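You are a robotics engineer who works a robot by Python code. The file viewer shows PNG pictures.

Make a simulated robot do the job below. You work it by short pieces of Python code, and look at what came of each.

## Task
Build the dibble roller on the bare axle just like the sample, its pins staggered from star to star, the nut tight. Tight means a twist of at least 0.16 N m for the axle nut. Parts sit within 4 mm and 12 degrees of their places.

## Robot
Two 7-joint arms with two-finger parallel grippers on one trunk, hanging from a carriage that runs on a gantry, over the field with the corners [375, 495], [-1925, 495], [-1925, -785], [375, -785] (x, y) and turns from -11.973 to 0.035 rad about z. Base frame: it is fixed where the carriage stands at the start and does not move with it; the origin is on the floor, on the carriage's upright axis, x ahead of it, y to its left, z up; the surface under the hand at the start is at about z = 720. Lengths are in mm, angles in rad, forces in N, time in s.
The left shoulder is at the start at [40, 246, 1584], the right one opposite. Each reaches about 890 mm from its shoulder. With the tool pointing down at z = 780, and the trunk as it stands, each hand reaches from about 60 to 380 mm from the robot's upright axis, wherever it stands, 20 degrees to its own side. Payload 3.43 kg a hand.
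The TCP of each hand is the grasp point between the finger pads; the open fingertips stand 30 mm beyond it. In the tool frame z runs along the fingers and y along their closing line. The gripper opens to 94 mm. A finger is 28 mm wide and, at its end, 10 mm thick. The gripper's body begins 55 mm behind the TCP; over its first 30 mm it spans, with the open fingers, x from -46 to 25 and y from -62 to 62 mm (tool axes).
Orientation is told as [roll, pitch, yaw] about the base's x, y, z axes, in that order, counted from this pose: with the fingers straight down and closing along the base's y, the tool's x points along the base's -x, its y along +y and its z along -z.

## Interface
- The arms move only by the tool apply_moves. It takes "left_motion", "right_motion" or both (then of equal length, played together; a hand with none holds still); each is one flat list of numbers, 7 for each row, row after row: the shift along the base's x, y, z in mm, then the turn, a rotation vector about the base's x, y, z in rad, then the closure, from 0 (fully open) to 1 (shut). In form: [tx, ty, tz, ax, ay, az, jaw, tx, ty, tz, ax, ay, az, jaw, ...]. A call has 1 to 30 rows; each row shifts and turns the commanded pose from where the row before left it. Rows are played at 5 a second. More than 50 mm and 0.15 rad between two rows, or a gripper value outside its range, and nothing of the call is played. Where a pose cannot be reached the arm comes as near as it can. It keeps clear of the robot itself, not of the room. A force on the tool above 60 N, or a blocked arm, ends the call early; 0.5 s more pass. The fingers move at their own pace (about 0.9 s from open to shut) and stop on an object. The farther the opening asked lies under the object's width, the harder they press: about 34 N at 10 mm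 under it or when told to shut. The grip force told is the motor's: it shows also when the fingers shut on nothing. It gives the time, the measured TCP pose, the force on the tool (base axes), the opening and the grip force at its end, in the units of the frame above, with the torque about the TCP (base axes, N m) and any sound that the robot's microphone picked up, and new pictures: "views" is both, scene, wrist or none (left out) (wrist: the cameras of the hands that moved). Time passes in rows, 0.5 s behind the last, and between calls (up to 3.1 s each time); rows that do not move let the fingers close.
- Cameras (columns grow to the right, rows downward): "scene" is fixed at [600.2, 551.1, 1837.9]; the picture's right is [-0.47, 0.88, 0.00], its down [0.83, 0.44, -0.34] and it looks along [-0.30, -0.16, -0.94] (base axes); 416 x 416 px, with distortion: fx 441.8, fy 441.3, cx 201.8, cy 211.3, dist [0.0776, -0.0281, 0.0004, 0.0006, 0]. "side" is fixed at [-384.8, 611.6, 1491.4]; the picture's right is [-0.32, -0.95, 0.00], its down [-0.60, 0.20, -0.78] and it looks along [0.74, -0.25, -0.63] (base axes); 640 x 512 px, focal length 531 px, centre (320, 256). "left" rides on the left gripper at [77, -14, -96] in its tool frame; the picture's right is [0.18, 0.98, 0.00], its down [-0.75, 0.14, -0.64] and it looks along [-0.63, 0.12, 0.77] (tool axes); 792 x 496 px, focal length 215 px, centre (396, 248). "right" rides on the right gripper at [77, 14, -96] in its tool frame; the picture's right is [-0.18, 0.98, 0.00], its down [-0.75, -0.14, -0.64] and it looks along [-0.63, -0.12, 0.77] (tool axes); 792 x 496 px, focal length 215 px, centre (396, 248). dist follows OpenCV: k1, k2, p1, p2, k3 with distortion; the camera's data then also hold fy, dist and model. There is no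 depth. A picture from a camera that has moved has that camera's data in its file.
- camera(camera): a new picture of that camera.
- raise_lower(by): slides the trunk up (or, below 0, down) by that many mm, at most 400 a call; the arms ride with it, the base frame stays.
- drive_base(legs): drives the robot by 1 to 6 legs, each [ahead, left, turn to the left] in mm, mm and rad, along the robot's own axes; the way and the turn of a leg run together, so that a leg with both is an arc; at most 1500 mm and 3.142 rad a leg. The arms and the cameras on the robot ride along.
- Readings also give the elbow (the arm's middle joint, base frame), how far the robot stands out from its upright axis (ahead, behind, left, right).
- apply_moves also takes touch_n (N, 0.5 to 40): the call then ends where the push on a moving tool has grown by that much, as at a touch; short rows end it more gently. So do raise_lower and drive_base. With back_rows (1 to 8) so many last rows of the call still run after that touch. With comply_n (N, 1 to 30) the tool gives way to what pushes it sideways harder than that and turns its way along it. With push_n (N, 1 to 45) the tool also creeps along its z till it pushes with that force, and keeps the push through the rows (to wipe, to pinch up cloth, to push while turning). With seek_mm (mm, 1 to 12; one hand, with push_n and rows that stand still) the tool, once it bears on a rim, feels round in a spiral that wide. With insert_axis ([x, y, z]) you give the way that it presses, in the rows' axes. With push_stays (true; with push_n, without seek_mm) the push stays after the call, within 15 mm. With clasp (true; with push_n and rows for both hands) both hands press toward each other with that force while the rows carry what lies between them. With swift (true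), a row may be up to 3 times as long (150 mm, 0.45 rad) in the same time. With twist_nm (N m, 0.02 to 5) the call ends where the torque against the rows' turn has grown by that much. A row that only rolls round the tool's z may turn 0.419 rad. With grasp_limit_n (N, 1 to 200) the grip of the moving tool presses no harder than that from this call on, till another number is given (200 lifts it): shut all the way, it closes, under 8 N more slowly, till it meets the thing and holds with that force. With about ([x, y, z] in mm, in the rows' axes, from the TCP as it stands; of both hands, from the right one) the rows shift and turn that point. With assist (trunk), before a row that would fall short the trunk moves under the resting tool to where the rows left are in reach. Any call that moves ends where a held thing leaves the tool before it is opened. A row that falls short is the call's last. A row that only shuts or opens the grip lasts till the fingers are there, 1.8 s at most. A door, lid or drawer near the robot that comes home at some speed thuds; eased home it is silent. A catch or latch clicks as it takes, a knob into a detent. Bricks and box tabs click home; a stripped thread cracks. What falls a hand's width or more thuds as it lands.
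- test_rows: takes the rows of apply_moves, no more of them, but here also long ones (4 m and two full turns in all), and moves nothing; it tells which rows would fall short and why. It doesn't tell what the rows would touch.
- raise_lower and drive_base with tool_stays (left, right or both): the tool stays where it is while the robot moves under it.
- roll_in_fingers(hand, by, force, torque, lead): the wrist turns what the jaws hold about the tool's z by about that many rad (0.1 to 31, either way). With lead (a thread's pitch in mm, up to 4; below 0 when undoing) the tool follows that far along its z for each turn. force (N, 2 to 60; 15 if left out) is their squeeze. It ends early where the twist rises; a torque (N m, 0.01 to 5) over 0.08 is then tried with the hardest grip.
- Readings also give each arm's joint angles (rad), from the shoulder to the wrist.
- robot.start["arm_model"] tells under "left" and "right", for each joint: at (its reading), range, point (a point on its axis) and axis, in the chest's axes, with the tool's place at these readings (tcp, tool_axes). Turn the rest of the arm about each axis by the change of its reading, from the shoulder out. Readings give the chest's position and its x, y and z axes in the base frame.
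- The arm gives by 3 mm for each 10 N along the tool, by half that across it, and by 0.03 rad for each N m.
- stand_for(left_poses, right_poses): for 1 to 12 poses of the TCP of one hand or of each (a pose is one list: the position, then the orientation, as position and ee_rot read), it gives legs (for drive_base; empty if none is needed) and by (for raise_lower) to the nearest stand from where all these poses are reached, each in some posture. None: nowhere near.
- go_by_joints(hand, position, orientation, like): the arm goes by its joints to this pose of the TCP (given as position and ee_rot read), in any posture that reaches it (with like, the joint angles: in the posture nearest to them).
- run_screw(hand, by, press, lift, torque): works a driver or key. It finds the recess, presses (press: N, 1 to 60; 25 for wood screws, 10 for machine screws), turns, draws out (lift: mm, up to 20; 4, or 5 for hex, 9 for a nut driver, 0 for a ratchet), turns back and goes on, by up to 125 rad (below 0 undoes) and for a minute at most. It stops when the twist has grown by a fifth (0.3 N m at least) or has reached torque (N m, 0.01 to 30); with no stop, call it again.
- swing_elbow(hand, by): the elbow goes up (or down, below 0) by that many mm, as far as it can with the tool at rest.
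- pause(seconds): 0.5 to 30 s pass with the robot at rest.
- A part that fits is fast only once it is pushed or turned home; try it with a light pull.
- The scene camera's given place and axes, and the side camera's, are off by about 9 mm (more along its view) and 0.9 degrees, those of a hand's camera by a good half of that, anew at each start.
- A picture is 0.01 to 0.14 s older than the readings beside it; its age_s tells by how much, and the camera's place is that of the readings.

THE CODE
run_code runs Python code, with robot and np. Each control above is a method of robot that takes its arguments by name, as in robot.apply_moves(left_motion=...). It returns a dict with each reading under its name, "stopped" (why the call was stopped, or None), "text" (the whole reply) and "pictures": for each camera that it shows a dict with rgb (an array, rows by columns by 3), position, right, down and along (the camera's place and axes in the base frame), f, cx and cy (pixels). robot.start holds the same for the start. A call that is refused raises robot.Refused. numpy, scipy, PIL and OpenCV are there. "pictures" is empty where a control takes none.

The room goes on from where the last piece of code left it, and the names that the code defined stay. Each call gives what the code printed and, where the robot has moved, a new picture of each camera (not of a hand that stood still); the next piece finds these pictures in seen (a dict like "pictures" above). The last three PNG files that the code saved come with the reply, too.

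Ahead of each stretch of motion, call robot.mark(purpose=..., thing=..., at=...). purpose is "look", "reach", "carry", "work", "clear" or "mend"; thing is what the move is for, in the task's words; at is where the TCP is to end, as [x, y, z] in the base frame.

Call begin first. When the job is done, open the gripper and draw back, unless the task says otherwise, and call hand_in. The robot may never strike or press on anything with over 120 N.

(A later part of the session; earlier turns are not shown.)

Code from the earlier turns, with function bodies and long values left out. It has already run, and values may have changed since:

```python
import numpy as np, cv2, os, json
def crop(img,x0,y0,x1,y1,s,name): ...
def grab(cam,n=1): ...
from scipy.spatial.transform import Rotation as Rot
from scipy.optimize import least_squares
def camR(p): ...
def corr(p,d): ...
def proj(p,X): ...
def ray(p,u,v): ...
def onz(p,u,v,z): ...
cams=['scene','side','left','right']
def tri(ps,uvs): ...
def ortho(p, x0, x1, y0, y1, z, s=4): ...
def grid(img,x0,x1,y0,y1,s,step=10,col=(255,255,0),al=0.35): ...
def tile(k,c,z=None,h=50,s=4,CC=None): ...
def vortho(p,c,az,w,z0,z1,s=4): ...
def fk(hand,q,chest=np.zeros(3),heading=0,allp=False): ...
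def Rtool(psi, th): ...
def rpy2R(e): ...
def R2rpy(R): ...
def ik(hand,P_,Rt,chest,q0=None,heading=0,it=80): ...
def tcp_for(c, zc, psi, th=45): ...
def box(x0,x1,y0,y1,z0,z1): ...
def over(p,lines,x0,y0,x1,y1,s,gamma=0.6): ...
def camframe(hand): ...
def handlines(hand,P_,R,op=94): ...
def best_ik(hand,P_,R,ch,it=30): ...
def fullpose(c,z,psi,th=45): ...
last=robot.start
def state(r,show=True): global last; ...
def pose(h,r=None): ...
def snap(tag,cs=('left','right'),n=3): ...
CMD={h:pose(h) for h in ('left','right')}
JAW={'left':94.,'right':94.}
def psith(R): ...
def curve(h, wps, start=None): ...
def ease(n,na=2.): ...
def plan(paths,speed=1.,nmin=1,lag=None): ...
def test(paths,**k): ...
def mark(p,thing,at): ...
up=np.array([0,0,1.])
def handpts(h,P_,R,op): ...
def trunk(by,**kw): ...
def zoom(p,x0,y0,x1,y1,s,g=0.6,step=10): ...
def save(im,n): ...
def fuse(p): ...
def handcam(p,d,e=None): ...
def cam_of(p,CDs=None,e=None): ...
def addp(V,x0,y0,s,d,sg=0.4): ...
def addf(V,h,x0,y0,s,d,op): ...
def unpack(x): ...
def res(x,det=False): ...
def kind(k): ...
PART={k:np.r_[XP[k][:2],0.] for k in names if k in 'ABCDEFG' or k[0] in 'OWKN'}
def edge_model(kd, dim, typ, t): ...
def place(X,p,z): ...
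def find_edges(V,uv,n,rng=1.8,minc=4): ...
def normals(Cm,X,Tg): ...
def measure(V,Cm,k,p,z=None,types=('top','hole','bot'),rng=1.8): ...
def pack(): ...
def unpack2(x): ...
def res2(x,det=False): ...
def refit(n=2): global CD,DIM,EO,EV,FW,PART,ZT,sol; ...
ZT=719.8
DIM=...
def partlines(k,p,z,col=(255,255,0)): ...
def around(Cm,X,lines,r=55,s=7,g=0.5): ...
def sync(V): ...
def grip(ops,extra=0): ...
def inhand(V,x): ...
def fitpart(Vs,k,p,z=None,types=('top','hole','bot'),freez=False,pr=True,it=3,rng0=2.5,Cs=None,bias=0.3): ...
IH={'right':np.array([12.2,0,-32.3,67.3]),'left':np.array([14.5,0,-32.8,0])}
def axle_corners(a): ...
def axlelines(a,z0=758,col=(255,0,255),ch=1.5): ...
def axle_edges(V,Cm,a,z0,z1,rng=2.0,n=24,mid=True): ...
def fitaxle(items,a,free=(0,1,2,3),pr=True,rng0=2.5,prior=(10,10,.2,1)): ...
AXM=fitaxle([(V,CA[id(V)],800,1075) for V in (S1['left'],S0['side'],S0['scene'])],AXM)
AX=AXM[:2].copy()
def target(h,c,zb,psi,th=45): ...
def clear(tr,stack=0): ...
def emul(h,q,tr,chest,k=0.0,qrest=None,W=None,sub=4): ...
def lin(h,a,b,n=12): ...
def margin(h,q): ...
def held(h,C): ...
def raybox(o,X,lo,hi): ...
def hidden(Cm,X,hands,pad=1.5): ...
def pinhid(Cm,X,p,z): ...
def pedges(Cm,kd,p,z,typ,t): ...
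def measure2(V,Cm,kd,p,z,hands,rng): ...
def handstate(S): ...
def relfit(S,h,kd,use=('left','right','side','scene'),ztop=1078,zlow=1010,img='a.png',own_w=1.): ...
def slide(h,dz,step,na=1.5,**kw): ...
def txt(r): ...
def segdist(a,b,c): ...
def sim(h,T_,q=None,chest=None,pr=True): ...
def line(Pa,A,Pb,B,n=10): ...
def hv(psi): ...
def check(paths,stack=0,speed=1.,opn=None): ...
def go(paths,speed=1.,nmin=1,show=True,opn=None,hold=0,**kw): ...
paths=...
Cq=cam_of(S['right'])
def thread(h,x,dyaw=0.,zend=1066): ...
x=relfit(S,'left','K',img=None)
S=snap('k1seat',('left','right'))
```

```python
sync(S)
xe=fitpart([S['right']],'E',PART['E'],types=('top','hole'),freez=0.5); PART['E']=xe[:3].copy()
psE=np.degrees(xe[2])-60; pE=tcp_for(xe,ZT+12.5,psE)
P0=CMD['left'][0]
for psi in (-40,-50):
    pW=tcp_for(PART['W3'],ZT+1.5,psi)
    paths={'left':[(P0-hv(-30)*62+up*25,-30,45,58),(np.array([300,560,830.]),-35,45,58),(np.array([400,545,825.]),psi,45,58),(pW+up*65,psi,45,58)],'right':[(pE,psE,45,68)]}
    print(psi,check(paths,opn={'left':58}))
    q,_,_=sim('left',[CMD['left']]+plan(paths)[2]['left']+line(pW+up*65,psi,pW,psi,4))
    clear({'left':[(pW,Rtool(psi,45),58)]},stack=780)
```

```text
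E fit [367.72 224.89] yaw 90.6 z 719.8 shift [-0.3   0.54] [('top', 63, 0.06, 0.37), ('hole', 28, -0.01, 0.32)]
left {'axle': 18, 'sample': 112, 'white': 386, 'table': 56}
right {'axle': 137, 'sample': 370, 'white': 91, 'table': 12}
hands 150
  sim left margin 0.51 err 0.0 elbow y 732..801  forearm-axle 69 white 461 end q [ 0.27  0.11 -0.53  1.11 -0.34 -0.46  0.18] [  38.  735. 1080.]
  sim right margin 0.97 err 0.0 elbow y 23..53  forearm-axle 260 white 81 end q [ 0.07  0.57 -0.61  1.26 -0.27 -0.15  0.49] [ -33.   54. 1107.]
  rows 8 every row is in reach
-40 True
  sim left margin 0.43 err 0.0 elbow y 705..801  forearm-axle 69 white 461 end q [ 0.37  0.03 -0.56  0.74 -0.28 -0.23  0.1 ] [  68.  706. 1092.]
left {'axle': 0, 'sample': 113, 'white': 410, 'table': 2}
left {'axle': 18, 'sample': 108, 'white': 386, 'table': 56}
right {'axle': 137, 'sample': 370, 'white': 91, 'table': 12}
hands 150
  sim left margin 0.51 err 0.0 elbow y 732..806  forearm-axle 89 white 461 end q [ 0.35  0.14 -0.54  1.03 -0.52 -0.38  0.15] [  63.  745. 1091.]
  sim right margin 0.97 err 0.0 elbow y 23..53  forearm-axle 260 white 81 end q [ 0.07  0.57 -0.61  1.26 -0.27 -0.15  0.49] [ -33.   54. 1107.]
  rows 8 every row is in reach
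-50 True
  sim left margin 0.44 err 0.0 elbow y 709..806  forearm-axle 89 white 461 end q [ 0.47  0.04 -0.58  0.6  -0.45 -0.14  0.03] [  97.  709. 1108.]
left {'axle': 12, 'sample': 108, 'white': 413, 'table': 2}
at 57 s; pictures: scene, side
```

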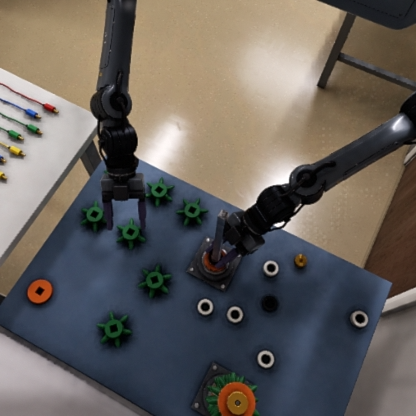

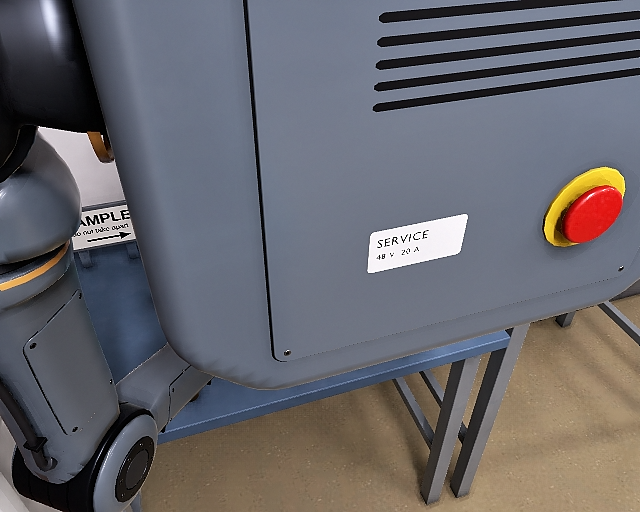

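```python
psW=-52; pW=tcp_for(PART['W3'],ZT+1.5,psW)
paths={'left':[(P0-hv(-30)*66+up*28,-30,45,58),(np.array([295,560,830.]),-35,45,58),(np.array([400,550,825.]),psW,45,58),(pW+up*65,psW,45,58)],'right':[(pE,psE,45,68)]}
mark('reach','first star (right hand) and white spacer (left hand), after letting go of the black ring',pE)
r=go(paths,speed=0.8,opn={'left':58},hold=1)
S=snap('p2hover',('left','right'))
def lookpart(S,h,k,types=('top','hole'),freez=0.5,name='a.png'):
    x=fitpart([S[h]],k,PART[k],types=types,freez=freez); print('  in hand',inhand(S[h],x).round(1))
    C=cam_of(S[h]); return x,around(C,np.r_[x[:2],x[3]+8],partlines(k,x,x[3]),r=90,s=4)
xe2,i1=lookpart(S,'right','E'); xw,i2=lookpart(S,'left','W3',('top','hole','bot'))
save(np.hstack([i1,i2]),'a.png')
```

```text
t=59.9 stopped=None
  left [438.5, 492.2, 816.8] [0.007, -0.788, -0.916] F [-0.8, -0.3, 0.1] T [-0.01, -0.01, 0.0] open 58.2 0.1 q [0.37, 0.145, -0.548, 1.004, -0.553, -0.361, 0.138] el [70.1, 746.9, 1095.9]
  right [359.0, 218.1, 762.0] [0.007, -0.788, 0.53] F [0.3, -0.4, 0.0] T [0.04, -0.02, -0.01] open 68.2 0.1 q [0.068, 0.567, -0.599, 1.253, -0.274, -0.143, 0.489] el [-31.7, 56.0, 1106.6]
  chest [-118.6, 467.7, 1398.9]
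   left reading-cmd [ 0.2 -1.1 -0.6] [ 0.001 -0.005 -0.004]
   right reading-cmd [ 1.  -1.  -1.4] [0.006 0.    0.001]
E fit [370.69 225.55] yaw 89.3 z 719.3 shift [2.97 0.66] [('top', 62, 0.06, 0.59), ('hole', 39, 0.01, 0.2)]
  in hand [ 14.1   0.  -43.   58.7]
W3 fit [445.25 484.35] yaw 2.3 z 719.3 shift [ 0.03 -0.06] [('top', 64, -0.13, 0.18), ('hole', 44, 0.08, 0.15), ('bot', 13, 0.73, 0.54)]
  in hand [ 11.    0.6 -97.7  54.4]
at 60 s; pictures: scene, right, left, side, a.png
```

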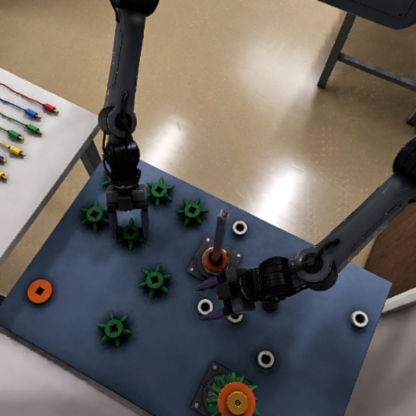

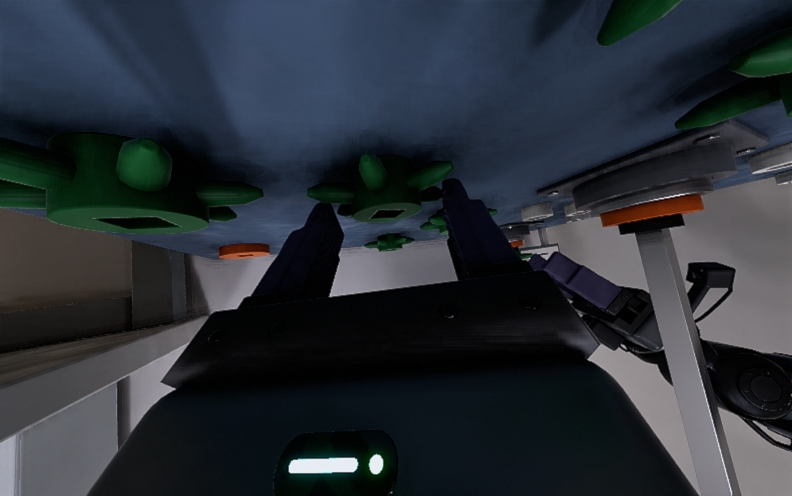

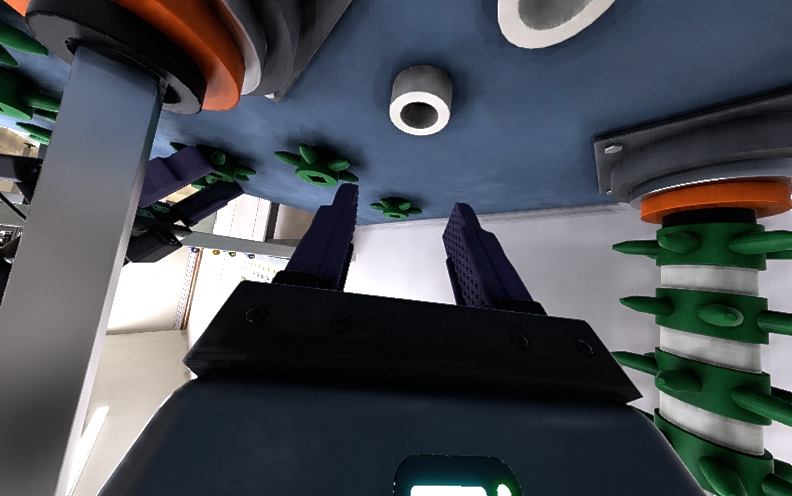

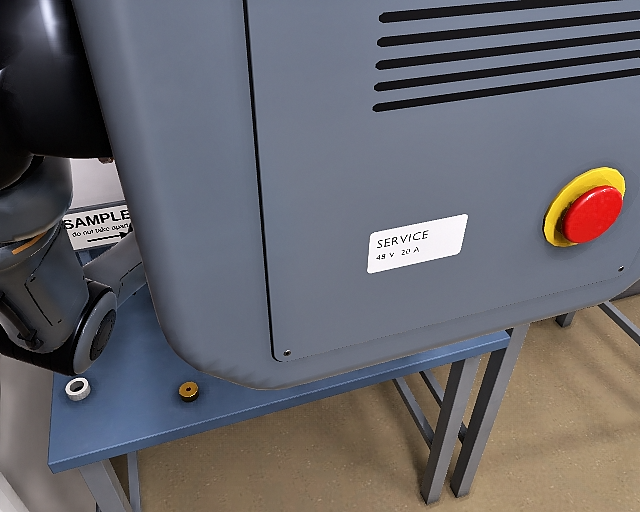

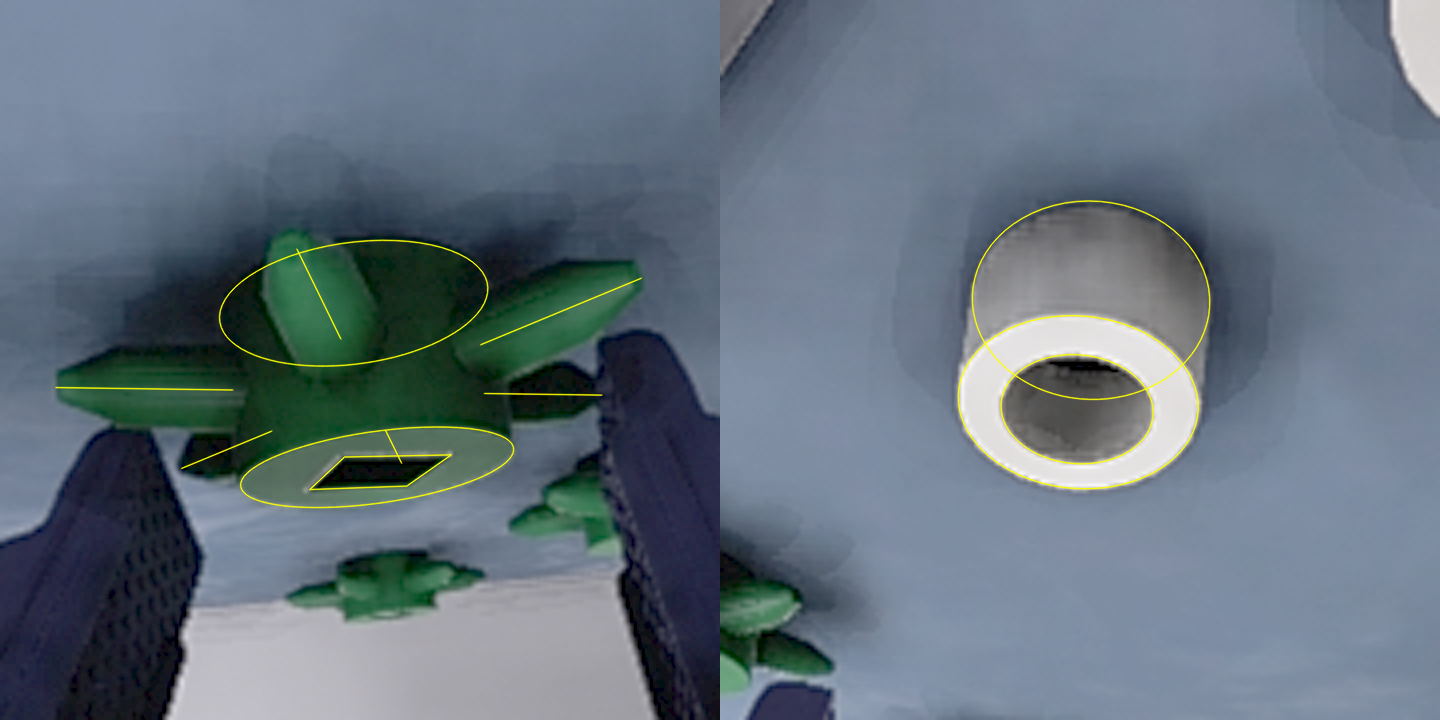

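```python
sync(S)
PART['W3']=xw[:3].copy(); pW=tcp_for(xw,ZT+1.5,psW)+up*(xw[3]-ZT)*0.5
mark('reach','first star (right hand) and white spacer (left hand)',pW)
JAW['right']=30
r=go({'left':[(pW,psW,45,58)],'right':[(CMD['right'][0]+up*0.8,psE,45,30)]},speed=0.45,hold=1)
S=snap('p2down',('left','right'))
def fit2(S,h,k,p,z,pr=True,sz=1.0):
    # part pose from the own camera with occlusions masked
    V=S[h]; Cm=cam_of(V); kd=kind(k); hands={h:(Cm['Pe'],Cm['Re'],V['op']+1.5)}; x=np.r_[p[:3],z]; x0=x.copy()
    for it in range(4):
        M=measure2(V,Cm,kd,x[:3],x[3],hands,(3,2,1.5,1.3)[it])
        def f(y,raw=False):
            r=[((proj(Cm,pedges(Cm,kd,y[:3],y[3],typ,t)[0])-m)*nn).sum(1) for typ,t,m,nn in M]
            if raw: return r
            r=[e-0.5*e.mean() if m[0]!='sil' else e for e,m in zip(r,M)]
            return np.r_[np.concatenate(r)/0.3,(y[:2]-x0[:2])/3,(y[2]-x0[2])/(0.05 if kd in 'SO' else 1e-4),(y[3]-x0[3])/sz]
        x=least_squares(f,x,loss='soft_l1',x_scale='jac').x
    if pr: print(k,x[:2].round(1),'yaw %.1f z %.1f'%(np.degrees(x[2]),x[3]),'in hand',inhand(V,x).round(1),' '.join('%s:%d/%.2f/%.2f'%(m[0],len(e),e.mean(),e.std()) for m,e in zip(M,f(x,True))))
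    return x,around(Cm,np.r_[x[:2],x[3]+8],partlines(k,x,x[3]),r=90,s=4)
xe2,i1=fit2(S,'right','E',PART['E'],ZT); xw2,i2=fit2(S,'left','W3',PART['W3'],ZT)
save(np.hstack([i1,i2]),'a.png')
```

```text
t=61.6 stopped=None
  left [437.4, 493.9, 752.4] [-0.003, -0.78, -0.902] F [-0.7, -0.4, 1.2] T [0.04, 0.03, 0.02] open 58.2 0.0 q [0.494, 0.035, -0.59, 0.562, -0.482, -0.127, 0.01] el [106.2, 706.8, 1116.0]
  right [359.3, 218.0, 762.2] [-0.004, -0.789, 0.545] F [-1.3, -0.1, 0.2] T [0.01, 0.03, -0.01] open 40.1 34.3 q [0.07, 0.569, -0.604, 1.255, -0.272, -0.143, 0.48] el [-31.7, 56.0, 1106.6]
  chest [-118.5, 467.7, 1398.9]
   left reading-cmd [-0.9  0.6  0.3] [0.003 0.005 0.004]
   right reading-cmd [ 0.8 -0.3 -0.9] [-0.001 -0.004  0.008]
E [368.8 224. ] yaw 90.1 z 720.0 in hand [ 11.2   0.  -42.4  59. ] top:57/0.33/0.50 hole:40/0.04/0.15 bot:12/-0.34/0.28 sil:2/-0.18/0.46
W3 [445.  484.1] yaw 2.3 z 719.9 in hand [ 11.9  -0.4 -32.9  54.1] top:64/-0.15/0.15 hole:56/0.11/0.15 bot:15/0.20/0.34 sil:36/0.05/0.29
at 62 s; pictures: scene, right, left, side, a.png
```

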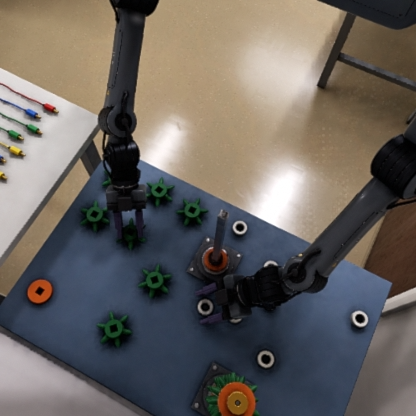

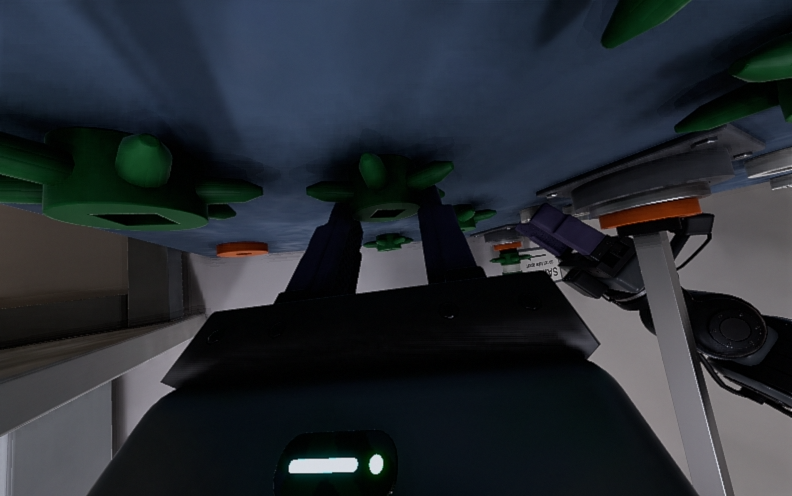

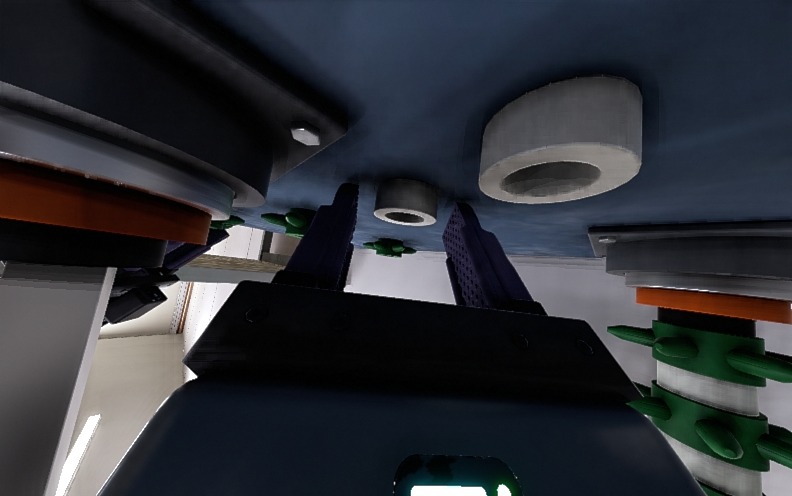

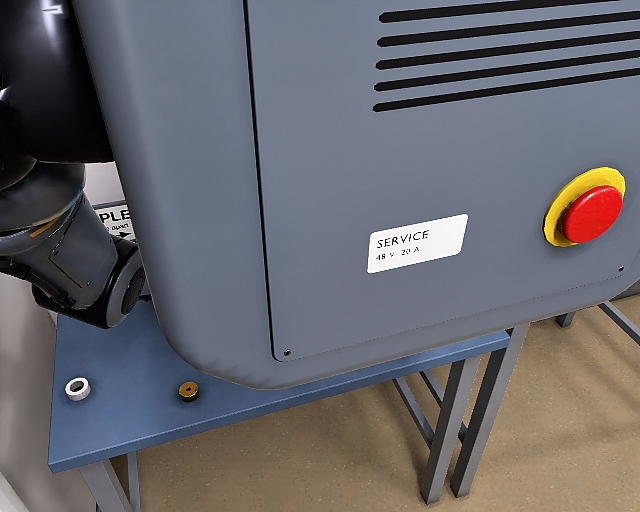

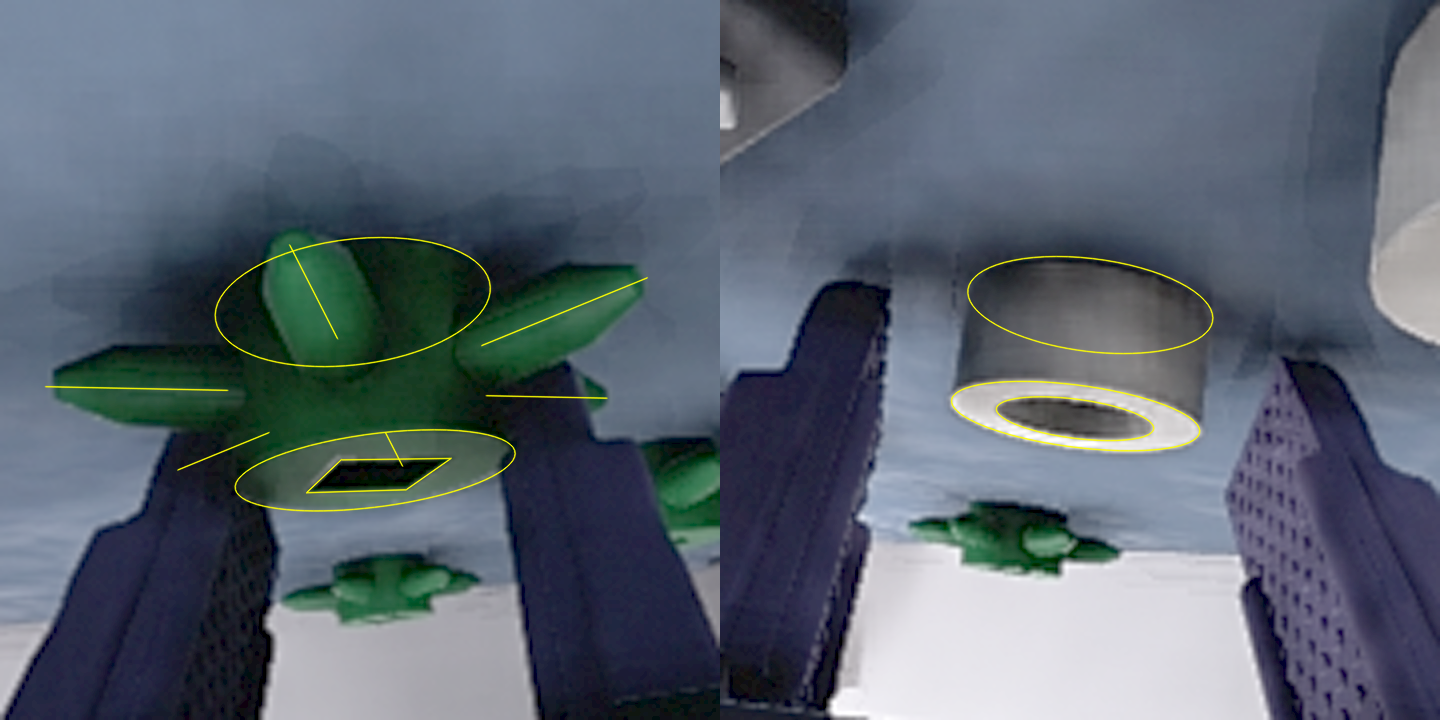

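```python
IH['right']=np.array([11.2,0,-42.4,59.4]); IH['left']=np.array([11.9,0,-32.9,0])
sync(S)
mark('reach','white spacer',CMD['left'][0])
r=grip({'left':25})
psA=90-IH['right'][3]
mark('carry','first star (right hand) and white spacer (left hand)',target('right',AX,778,psA))
r=trunk(175)
AXH={'right':AX+[-0.2,-1.0],'left':AX+[-0.2,0.5]}   # where each hand's readings put the axle
pR=target('right',AXH['right'],1106,psA); WL=np.array([305,603,1125.])
paths={'right':[(np.array([335,300,1150.]),psA,45,30),(pR+[0,-25,28],psA,45,30),(pR,psA,45,30)],'left':[(np.array([410,560,1020.]),-44,45,25),(WL,-36,45,25)]}
ok=check(paths,stack=780); print(ok)
if ok:
    r=go(paths,hold=1)
    S=snap('s1top',cams); x=relfit(S,'right','S')
```

```text
t=62.3 stopped=None
  left [437.6, 493.7, 752.5] [-0.003, -0.78, -0.902] F [0.2, -0.9, 1.0] T [-0.02, 0.01, -0.02] open 35.8 34.1 q [0.496, 0.035, -0.59, 0.562, -0.482, -0.127, 0.01] el [106.2, 706.8, 1116.0]
  right [359.3, 218.0, 762.2] [-0.004, -0.789, 0.545] F [0.6, 0.1, 0.4] T [0.0, -0.03, 0.0] open 40.1 33.7 q [0.07, 0.569, -0.604, 1.255, -0.272, -0.143, 0.48] el [-31.7, 56.0, 1106.6]
  chest [-118.5, 467.7, 1398.9]
t=65.0 stopped=None
  left [437.9, 493.7, 926.2] [-0.003, -0.78, -0.902] F [0.2, 0.6, 0.1] T [-0.01, -0.02, 0.01] open 35.8 33.9 q [0.496, 0.037, -0.599, 0.56, -0.48, -0.122, 0.017] el [104.7, 706.6, 1288.7]
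  right [358.3, 219.4, 937.2] [-0.005, -0.786, 0.537] F [0.5, 0.2, -0.6] T [-0.04, 0.0, 0.02] open 40.1 34.9 q [0.066, 0.567, -0.604, 1.258, -0.265, -0.152, 0.483] el [-33.2, 53.1, 1281.5]
  chest [-119.5, 466.7, 1575.4]
   left reading-cmd [-0.1 -0.  -1.6]
   right reading-cmd [-0.9  1.2 -0.2]
right {'axle': 22, 'sample': 249, 'white': 165, 'table': 197}
left {'axle': 45, 'sample': 106, 'white': 435, 'table': 183}
hands 84
  sim right margin 0.44 err 0.0 elbow y 19..96  forearm-axle 231 white 224 end q [ 0.13  0.44 -0.84  1.97 -0.1  -0.99  0.59] [ -18.   97. 1265.]
  sim left margin 0.47 err 0.0 elbow y 718..859  forearm-axle 94 white 564 end q [-0.19  0.47 -0.3   2.02 -0.58 -0.73  0.54] [-109.  859. 1270.]
  rows 10 every row is in reach
False
at 65 s; pictures: scene, right, left, side
```

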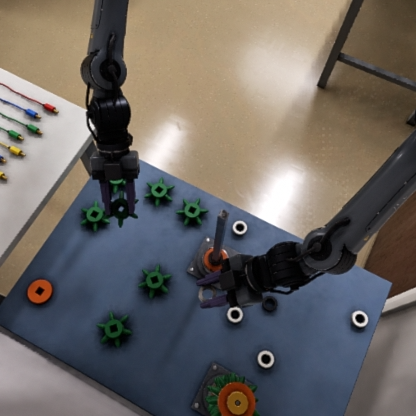

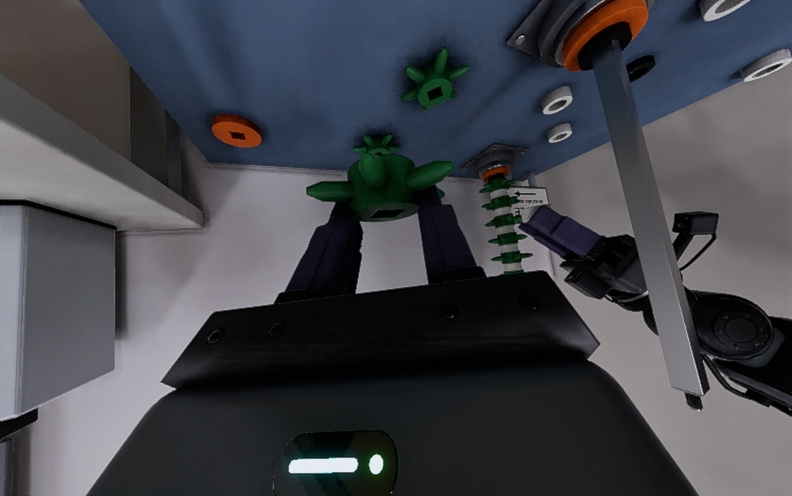

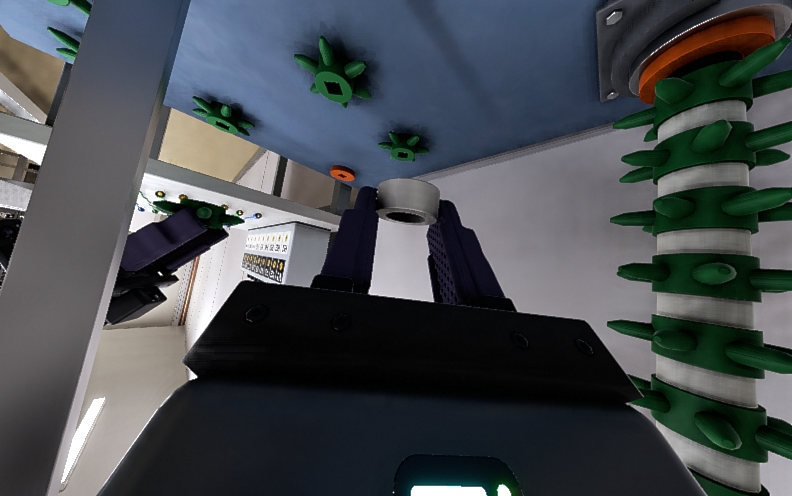

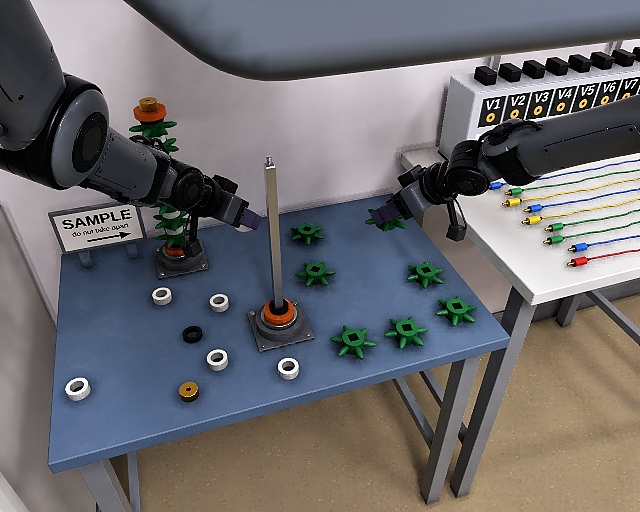

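```python
for W,ps in (([380,590,1120],-25),([400,570,1120],-25),([400,580,1110],-15),([420,560,1120],-35),([360,600,1120],-10),([330,590,1120],-10)):
    W=np.array(W,float)
    pa={'left':[((CMD['left'][0]+W)/2+[0,20,0],(ps-52)/2,45,25),(W,ps,45,25)]}
    tr=plan(pa)[2]; print(W,ps); q,_,_=sim('left',[CMD['left']]+tr['left'])
    Pt=target('left',AXH['left'],1107,-30)
    sim('left',line(W,ps,Pt,-30),q)
    print('   hands',np.min(np.linalg.norm(handpts('left',W,Rtool(ps,45),36)[:,None]-handpts('right',pR,Rtool(psA,45),42)[None],axis=2)).round())
```

```text
[ 380.  590. 1120.] -25
  sim left margin 0.48 err 0.0 elbow y 722..809  forearm-axle 95 white 565 end q [-0.03  0.32 -0.36  1.84 -0.36 -0.85  0.45] [ -62.  810. 1250.]
  sim left margin 0.60 err 0.0 elbow y 775..805  forearm-axle 1000 white 609 end q [ 0.    0.25 -0.74  1.91  0.05 -0.98  0.25] [ -56.  776. 1242.]
   hands 72.0
[ 400.  570. 1120.] -25
  sim left margin 0.48 err 0.0 elbow y 720..793  forearm-axle 94 white 564 end q [ 0.03  0.28 -0.4   1.77 -0.32 -0.86  0.42] [ -40.  793. 1247.]
  sim left margin 0.60 err 0.0 elbow y 777..791  forearm-axle 1000 white 609 end q [ 0.01  0.25 -0.74  1.91  0.05 -0.98  0.26] [ -55.  777. 1242.]
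   hands 53.0
[ 400.  580. 1110.] -15
  sim left margin 0.48 err 0.0 elbow y 721..782  forearm-axle 94 white 564 end q [ 0.    0.25 -0.47  1.77 -0.01 -0.9   0.32] [ -51.  783. 1244.]
  sim left margin 0.60 err 0.0 elbow y 767..781  forearm-axle 1000 white 609 end q [-0.02  0.22 -0.71  1.91  0.06 -0.98  0.2 ] [ -63.  768. 1240.]
   hands 52.0
[ 420.  560. 1120.] -35
  sim left margin 0.47 err 0.0 elbow y 719..797  forearm-axle 94 white 565 end q [ 0.14  0.29 -0.37  1.66 -0.58 -0.77  0.48] [  -4.  798. 1255.]
  sim left margin 0.60 err 0.0 elbow y 784..794  forearm-axle 1000 white 609 end q [ 0.03  0.28 -0.77  1.91  0.05 -0.98  0.3 ] [ -48.  785. 1244.]
   hands 58.0
[ 360.  600. 1120.] -10
  sim left margin 0.48 err 0.0 elbow y 721..797  forearm-axle 94 white 564 end q [-0.11  0.3  -0.5   1.92  0.18 -0.94  0.26] [ -89.  798. 1246.]
  sim left margin 0.58 err 0.0 elbow y 760..794  forearm-axle 1000 white 609 end q [-0.04  0.2  -0.69  1.91  0.07 -0.98  0.16] [ -69.  760. 1239.]
   hands 71.0
[ 330.  590. 1120.] -10
  sim left margin 0.48 err 0.0 elbow y 721..798  forearm-axle 93 white 563 end q [-0.18  0.3  -0.55  1.98  0.3  -0.93  0.18] [-111.  798. 1248.]
  sim left margin 0.54 err 0.0 elbow y 753..794  forearm-axle 1000 white 609 end q [-0.06  0.18 -0.67  1.91  0.07 -0.98  0.12] [ -75.  753. 1238.]
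   hands 65.0
at 65 s; pictures: none, as the robot has not moved
```

```python
WL=np.array([380,593,1120.]); psWL=-21
paths={'right':[(np.array([335,300,1150.]),psA,45,30),(pR+[0,-25,28],psA,45,30),(pR,psA,45,30)],'left':[((CMD['left'][0]+WL)/2+[5,25,0],-38,45,25),(WL,psWL,45,25)]}
ok=check(paths,stack=780); print(ok)
if ok:
    mark('carry','first star',target('right',AX,778,psA))
    r=go(paths,hold=1)
    S=snap('s1top',cams); x=relfit(S,'right','S')
```

```text
right {'axle': 22, 'sample': 249, 'white': 165, 'table': 197}
left {'axle': 45, 'sample': 106, 'white': 435, 'table': 182}
hands 76
  sim right margin 0.44 err 0.0 elbow y 19..96  forearm-axle 231 white 224 end q [ 0.13  0.44 -0.84  1.97 -0.1  -0.99  0.59] [ -18.   97. 1265.]
  sim left margin 0.47 err 0.0 elbow y 717..805  forearm-axle 94 white 563 end q [-0.05  0.31 -0.39  1.85 -0.24 -0.88  0.41] [ -67.  806. 1248.]
  rows 10 every row is in reach
True
t=67.6 stopped=None
  left [380.0, 594.2, 1119.4] [0.001, -0.785, -0.368] F [0.8, 0.3, -0.9] T [0.0, -0.02, 0.0] open 35.8 33.9 q [-0.051, 0.314, -0.384, 1.859, -0.244, -0.878, 0.415] el [-68.2, 806.4, 1249.2]
  right [321.6, 448.7, 1150.1] [0.002, -0.781, 0.529] F [-0.1, -0.3, -0.9] T [0.01, -0.02, 0.02] open 40.1 34.4 q [0.131, 0.44, -0.833, 1.977, -0.12, -0.993, 0.597] el [-18.7, 93.9, 1264.7]
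  chest [-119.5, 466.6, 1575.1]
   right reading-cmd [-2.   1.3  1.7] [-0.001  0.004 -0.004]
   left reading-cmd [ 0.   1.2 -0.6] [ 0.001  0.    -0.001]
le.bot:24/0.01/0.14 le.sil:4/0.08/0.10 ri.top:50/0.30/0.56 ri.hole:40/0.05/0.15 ri.bot:14/-0.14/0.37 ri.sil:9/0.06/0.53 si.top:8/0.10/0.19 si.bot:10/-0.09/0.24 si.sil:6/-0.13/0.32 sc.top:15/0.04/0.44 sc.hole:10/-0.16/0.19 sc.bot:6/0.15/0.39 le.ax2:17/-0.18/0.17 le.ax0:19/0.44/0.27 le.ax1:16/-0.19/0.55 ri.ax3:19/-0.03/0.20 ri.ax1:19/0.00/0.31 ri.ax2:20/0.03/0.16 si.ax2:20/0.03/0.15 si.ax0:20/-0.01/0.20 sc.ax1:10/0.06/0.19 sc.ax3:12/-0.08/0.15
part-axle [-1.62 -0.19] sd [0.07 0.06] yaw 89.3 bottom 1108.2 | by readings [-2.09  0.58] 1107.4 shifts [-1.3 -1.7  1.3 -1.6 -0.1  0.1 -0.  -0.3]
at 68 s; pictures: scene, right, left, side, a.png
```

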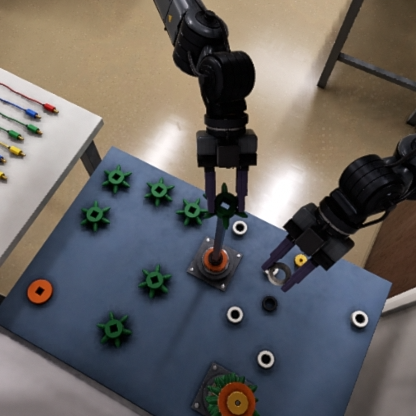

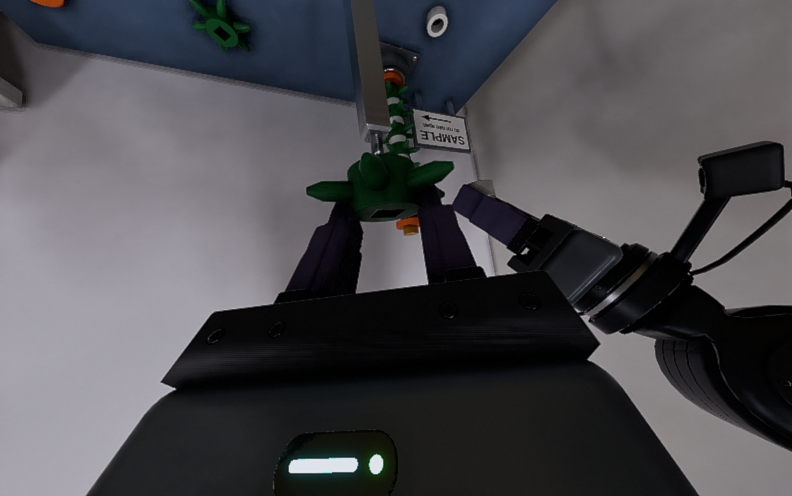

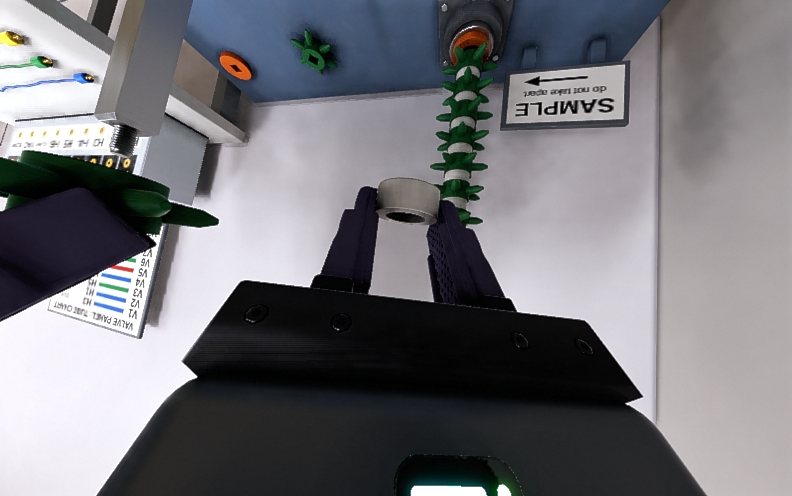

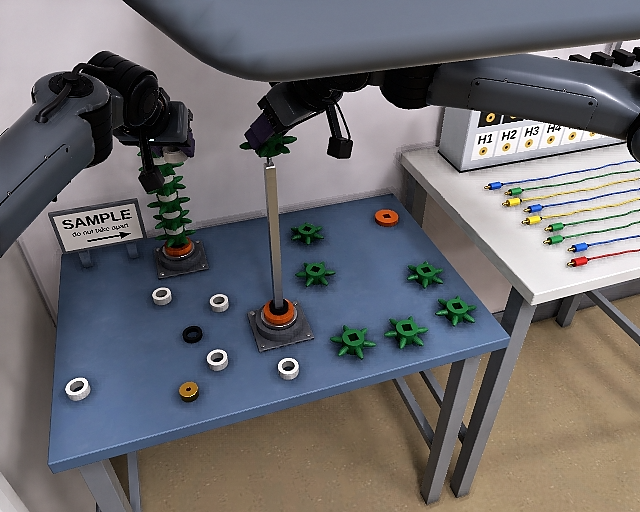

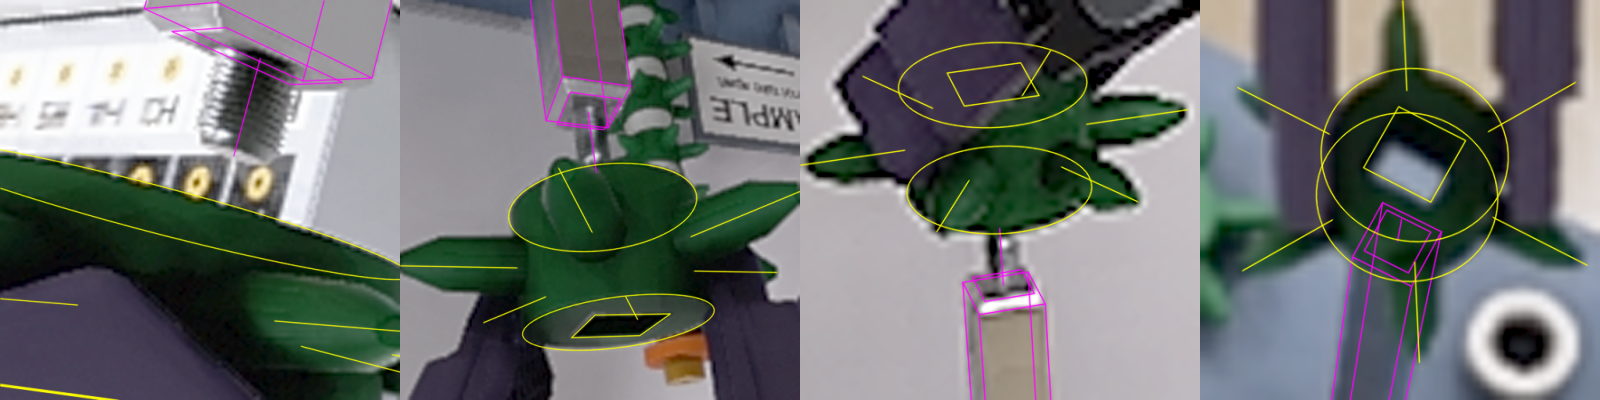

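```python
sync({'right':S['right']})
mark('carry','first star',target('right',AX,778,psA))
ok=thread('right',x,dyaw=0.5,zend=1060)
S2_=snap('s1on',cams); x2=relfit(S2_,'right','S',ztop=1045,zlow=980)
if ok and np.linalg.norm(last['right_ft_force'])<4:
    r=slide('right',(779+150)-1060,24)
    if not r['stopped'] and np.linalg.norm(r['right_ft_force'])<5:
        r=trunk(-150)
        print('bottom',pose('right')[0][2]+IH['right'][2])
S=snap('s1seat',('left','right'))
```

```text
t=70.0 stopped=None
  left [380.2, 594.1, 1119.5] [0.003, -0.787, -0.371] F [0.0, 0.3, 0.1] T [-0.04, -0.02, 0.0] open 35.8 33.3 q [-0.049, 0.314, -0.384, 1.859, -0.246, -0.878, 0.415] el [-68.2, 806.4, 1249.2]
  right [322.9, 448.7, 1100.4] [0.0, -0.78, 0.541] F [0.4, 0.9, -0.7] T [-0.03, -0.02, 0.01] open 40.1 33.8 q [0.138, 0.445, -0.899, 1.848, -0.037, -0.866, 0.56] el [-19.5, 95.2, 1263.0]
  chest [-119.1, 466.8, 1575.4]
le.top:11/-0.14/0.24 le.bot:17/0.14/0.15 le.sil:5/0.11/0.55 ri.top:52/0.16/0.61 ri.hole:36/-0.13/0.44 ri.bot:18/-0.43/0.43 ri.sil:7/-0.05/0.57 si.top:2/-0.32/0.28 si.bot:10/0.12/0.14 si.sil:4/-0.03/0.56 sc.top:15/-0.22/0.41 sc.hole:6/0.76/0.21 sc.bot:5/0.41/0.13 le.ax2:5/-0.50/0.13 le.ax0:11/0.15/0.25 le.ax1:6/-0.02/0.71 ri.ax3:13/-0.18/0.12 ri.ax1:17/0.21/0.31 ri.ax2:18/-0.01/0.18 si.ax2:18/0.02/0.22 si.ax0:15/0.01/0.18 sc.ax1:6/0.13/0.19 sc.ax3:8/0.02/0.09
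part-axle [-0.03 -0.56] sd [0.08 0.07] yaw 92.0 bottom 1058.5 | by readings [-1.49 -0.3 ] 1058.7 shifts [-0.9 -0.8  1.4 -0.5 -0.1 -0.3  0.1 -0.2]
t=71.9 stopped=None
  left [380.2, 594.1, 1119.5] [0.001, -0.787, -0.371] F [-0.1, 0.9, -0.3] T [-0.02, -0.01, 0.02] open 35.8 33.7 q [-0.049, 0.314, -0.384, 1.859, -0.246, -0.878, 0.415] el [-68.2, 806.4, 1249.2]
  right [323.9, 448.3, 970.3] [0.001, -0.781, 0.539] F [0.7, 0.8, -0.4] T [0.03, -0.06, 0.0] open 40.1 33.4 q [0.141, 0.33, -0.979, 1.412, 0.091, -0.522, 0.48] el [-17.4, 136.1, 1248.4]
  chest [-119.1, 466.8, 1575.4]
t=74.2 stopped=None
  left [380.2, 593.2, 970.0] [0.003, -0.785, -0.37] F [0.1, -0.3, 0.4] T [-0.01, 0.01, -0.01] open 35.8 33.8 q [-0.052, 0.309, -0.379, 1.859, -0.246, -0.88, 0.408] el [-64.7, 804.7, 1095.7]
  right [323.4, 448.1, 821.9] [0.0, -0.781, 0.539] F [0.6, -0.4, 0.8] T [0.05, -0.03, 0.0] open 40.1 34.0 q [0.15, 0.335, -0.995, 1.414, 0.096, -0.524, 0.494] el [-12.6, 134.0, 1100.4]
  chest [-119.4, 465.8, 1425.3]
   left reading-cmd [0.2 0.2 0. ]
   right reading-cmd [ 0.1 -1.   1.3]
bottom 779.5
at 74 s; pictures: scene, right, left, side, a.png
```

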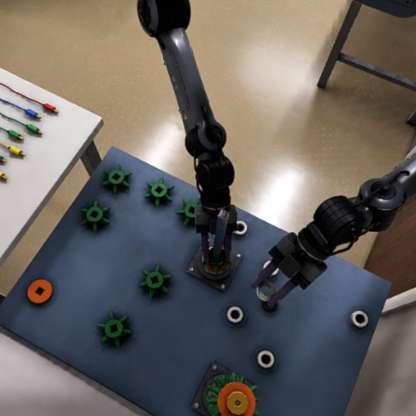

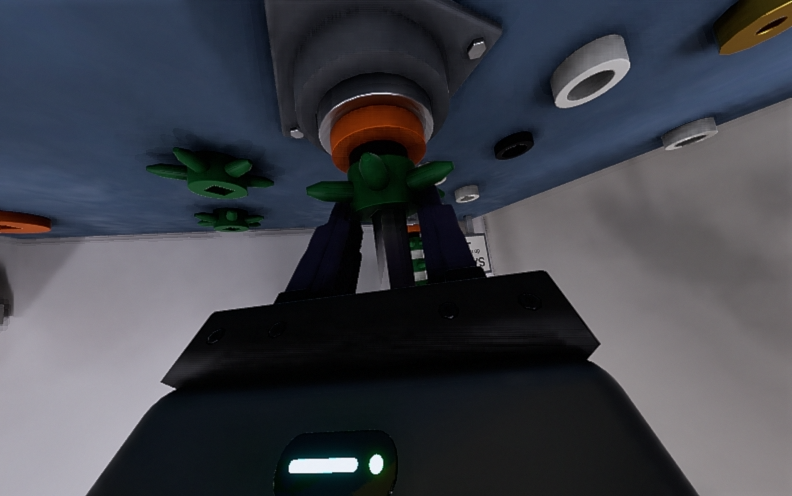

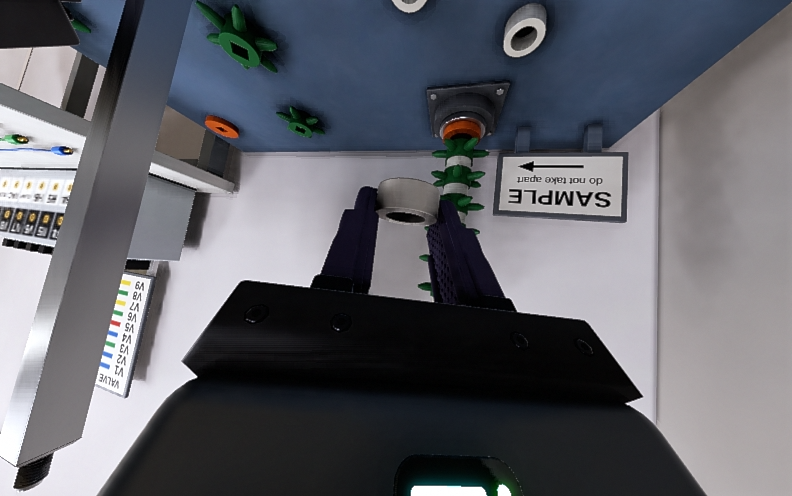

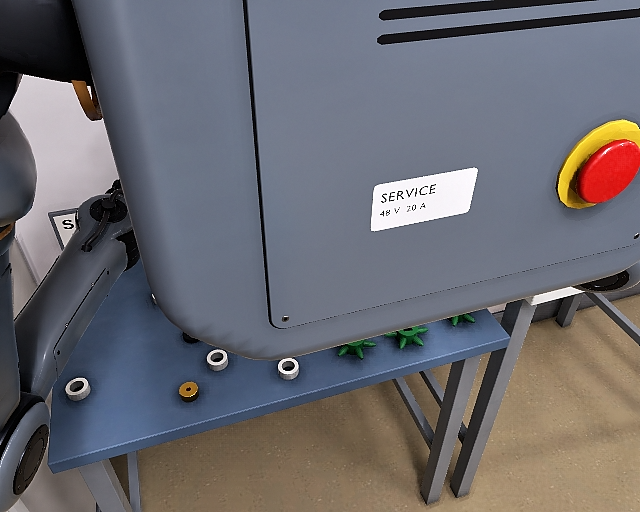

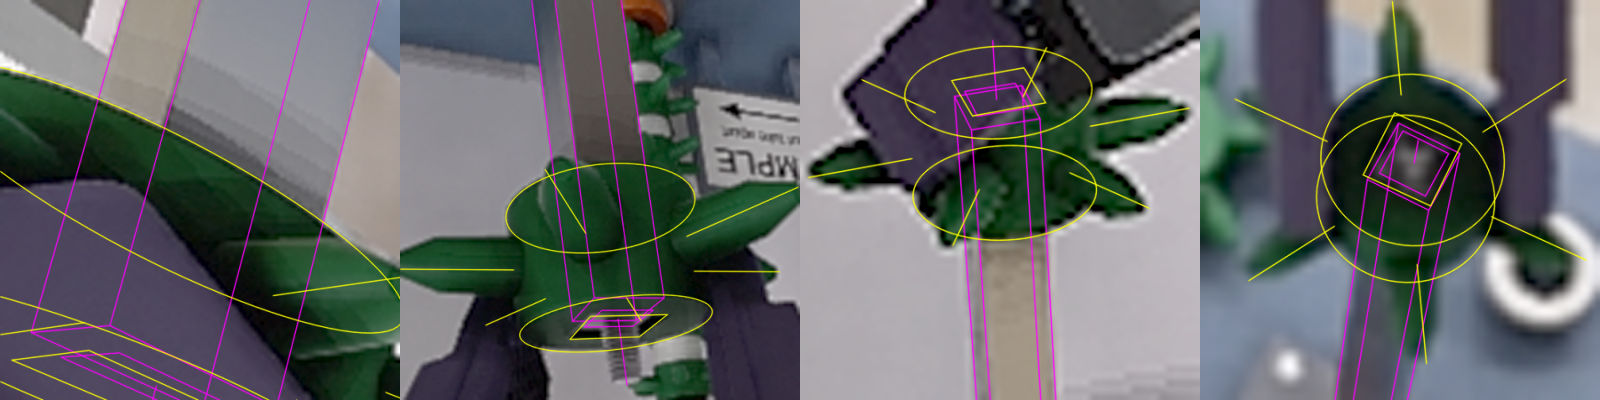

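```python
sync(S)
def gap(a,b): return np.min(np.linalg.norm(handpts('left',*a)[:,None]-handpts('right',*b)[None],axis=2))
P0=CMD['right'][0]; ch=np.array(last['chest position'])
for psp,psa in ((1.8,0),(61.8,60)):
    pC=tcp_for(PART['C'],ZT+13,psp); hC=pC+up*(65+25)
    pa={'right':[(P0-hv(psA)*70+up*45,psA,45,68),(hC,psp,45,68)]}
    tr=plan(pa)[2]; print('psi',psp); q,_,_=sim('right',[CMD['right']]+tr['right'])
    q,_,_=sim('right',line(hC-up*25,psp,pC,psp,4),q,np.r_[ch[:2],1400])
    Pt=target('right',AXH['right'],1106,psa)
    q,_,_=sim('right',line(pC+up*175,psp,Pt+up*20,psa)+[(Pt,Rtool(psa,45))],q,np.r_[ch[:2],1575])
    q,_,_=sim('right',line(Pt,psa,Pt-up*284,psa),q,np.r_[ch[:2],1575])
    Pl=target('left',AXH['left'],1107,-30)
    print('  gap',min(gap((Pl-up*d,Rtool(-30,45),36),(hC+up*150,Rtool(psp,45),68)) for d in range(0,140,20)).round(), gap((WL,Rtool(psWL,45),36),(Pt,Rtool(psa,45),42)).round())
```

```text
psi 1.8
  sim right margin 0.72 err 0.0 elbow y 79..124  forearm-axle 99 white 245 end q [-0.17  0.48 -1.    1.76  0.75 -0.67  0.4 ] [-117.   86. 1115.]
  sim right margin 0.75 err 0.0 elbow y 93..110  forearm-axle 215 white 233 end q [-0.14  0.41 -1.    1.51  0.67 -0.53  0.53] [-108.  110. 1079.]
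  sim right margin 0.11 err 0.0 elbow y 112..216  forearm-axle 169 white 354 end q [ 0.15  0.11 -1.1   1.79  1.24 -1.03 -0.17] [ -15.  210. 1241.]
  sim right margin 0.25 err 0.0 elbow y 203..295  forearm-axle 90 white 391 end q [ 0.19 -0.15 -0.95  0.6   0.58 -0.28  0.65] [   2.  295. 1253.]
  gap 68.0 60.0
psi 61.8
  sim right margin 0.76 err 0.0 elbow y -15..124  forearm-axle 99 white 180 end q [ 0.12  0.84 -0.98  1.71 -0.35 -0.16  0.49] [ -32.  -16. 1184.]
  sim right margin 0.88 err 0.0 elbow y -5..16  forearm-axle 241 white 124 end q [ 0.14  0.72 -1.03  1.46 -0.3  -0.05  0.39] [ -26.   17. 1132.]
  sim right margin 0.61 err 0.0 elbow y 9..44  forearm-axle 191 white 271 end q [ 0.44  0.62 -0.92  1.86 -0.71 -0.52  0.86] [  61.   44. 1320.]
  sim right margin 0.58 err 0.0 elbow y 49..188  forearm-axle 92 white 284 end q [ 0.41  0.17 -1.13  0.68 -0.29  0.11  0.32] [  69.  189. 1270.]
  gap 93.0 76.0
at 74 s; pictures: none, as the robot has not moved
```

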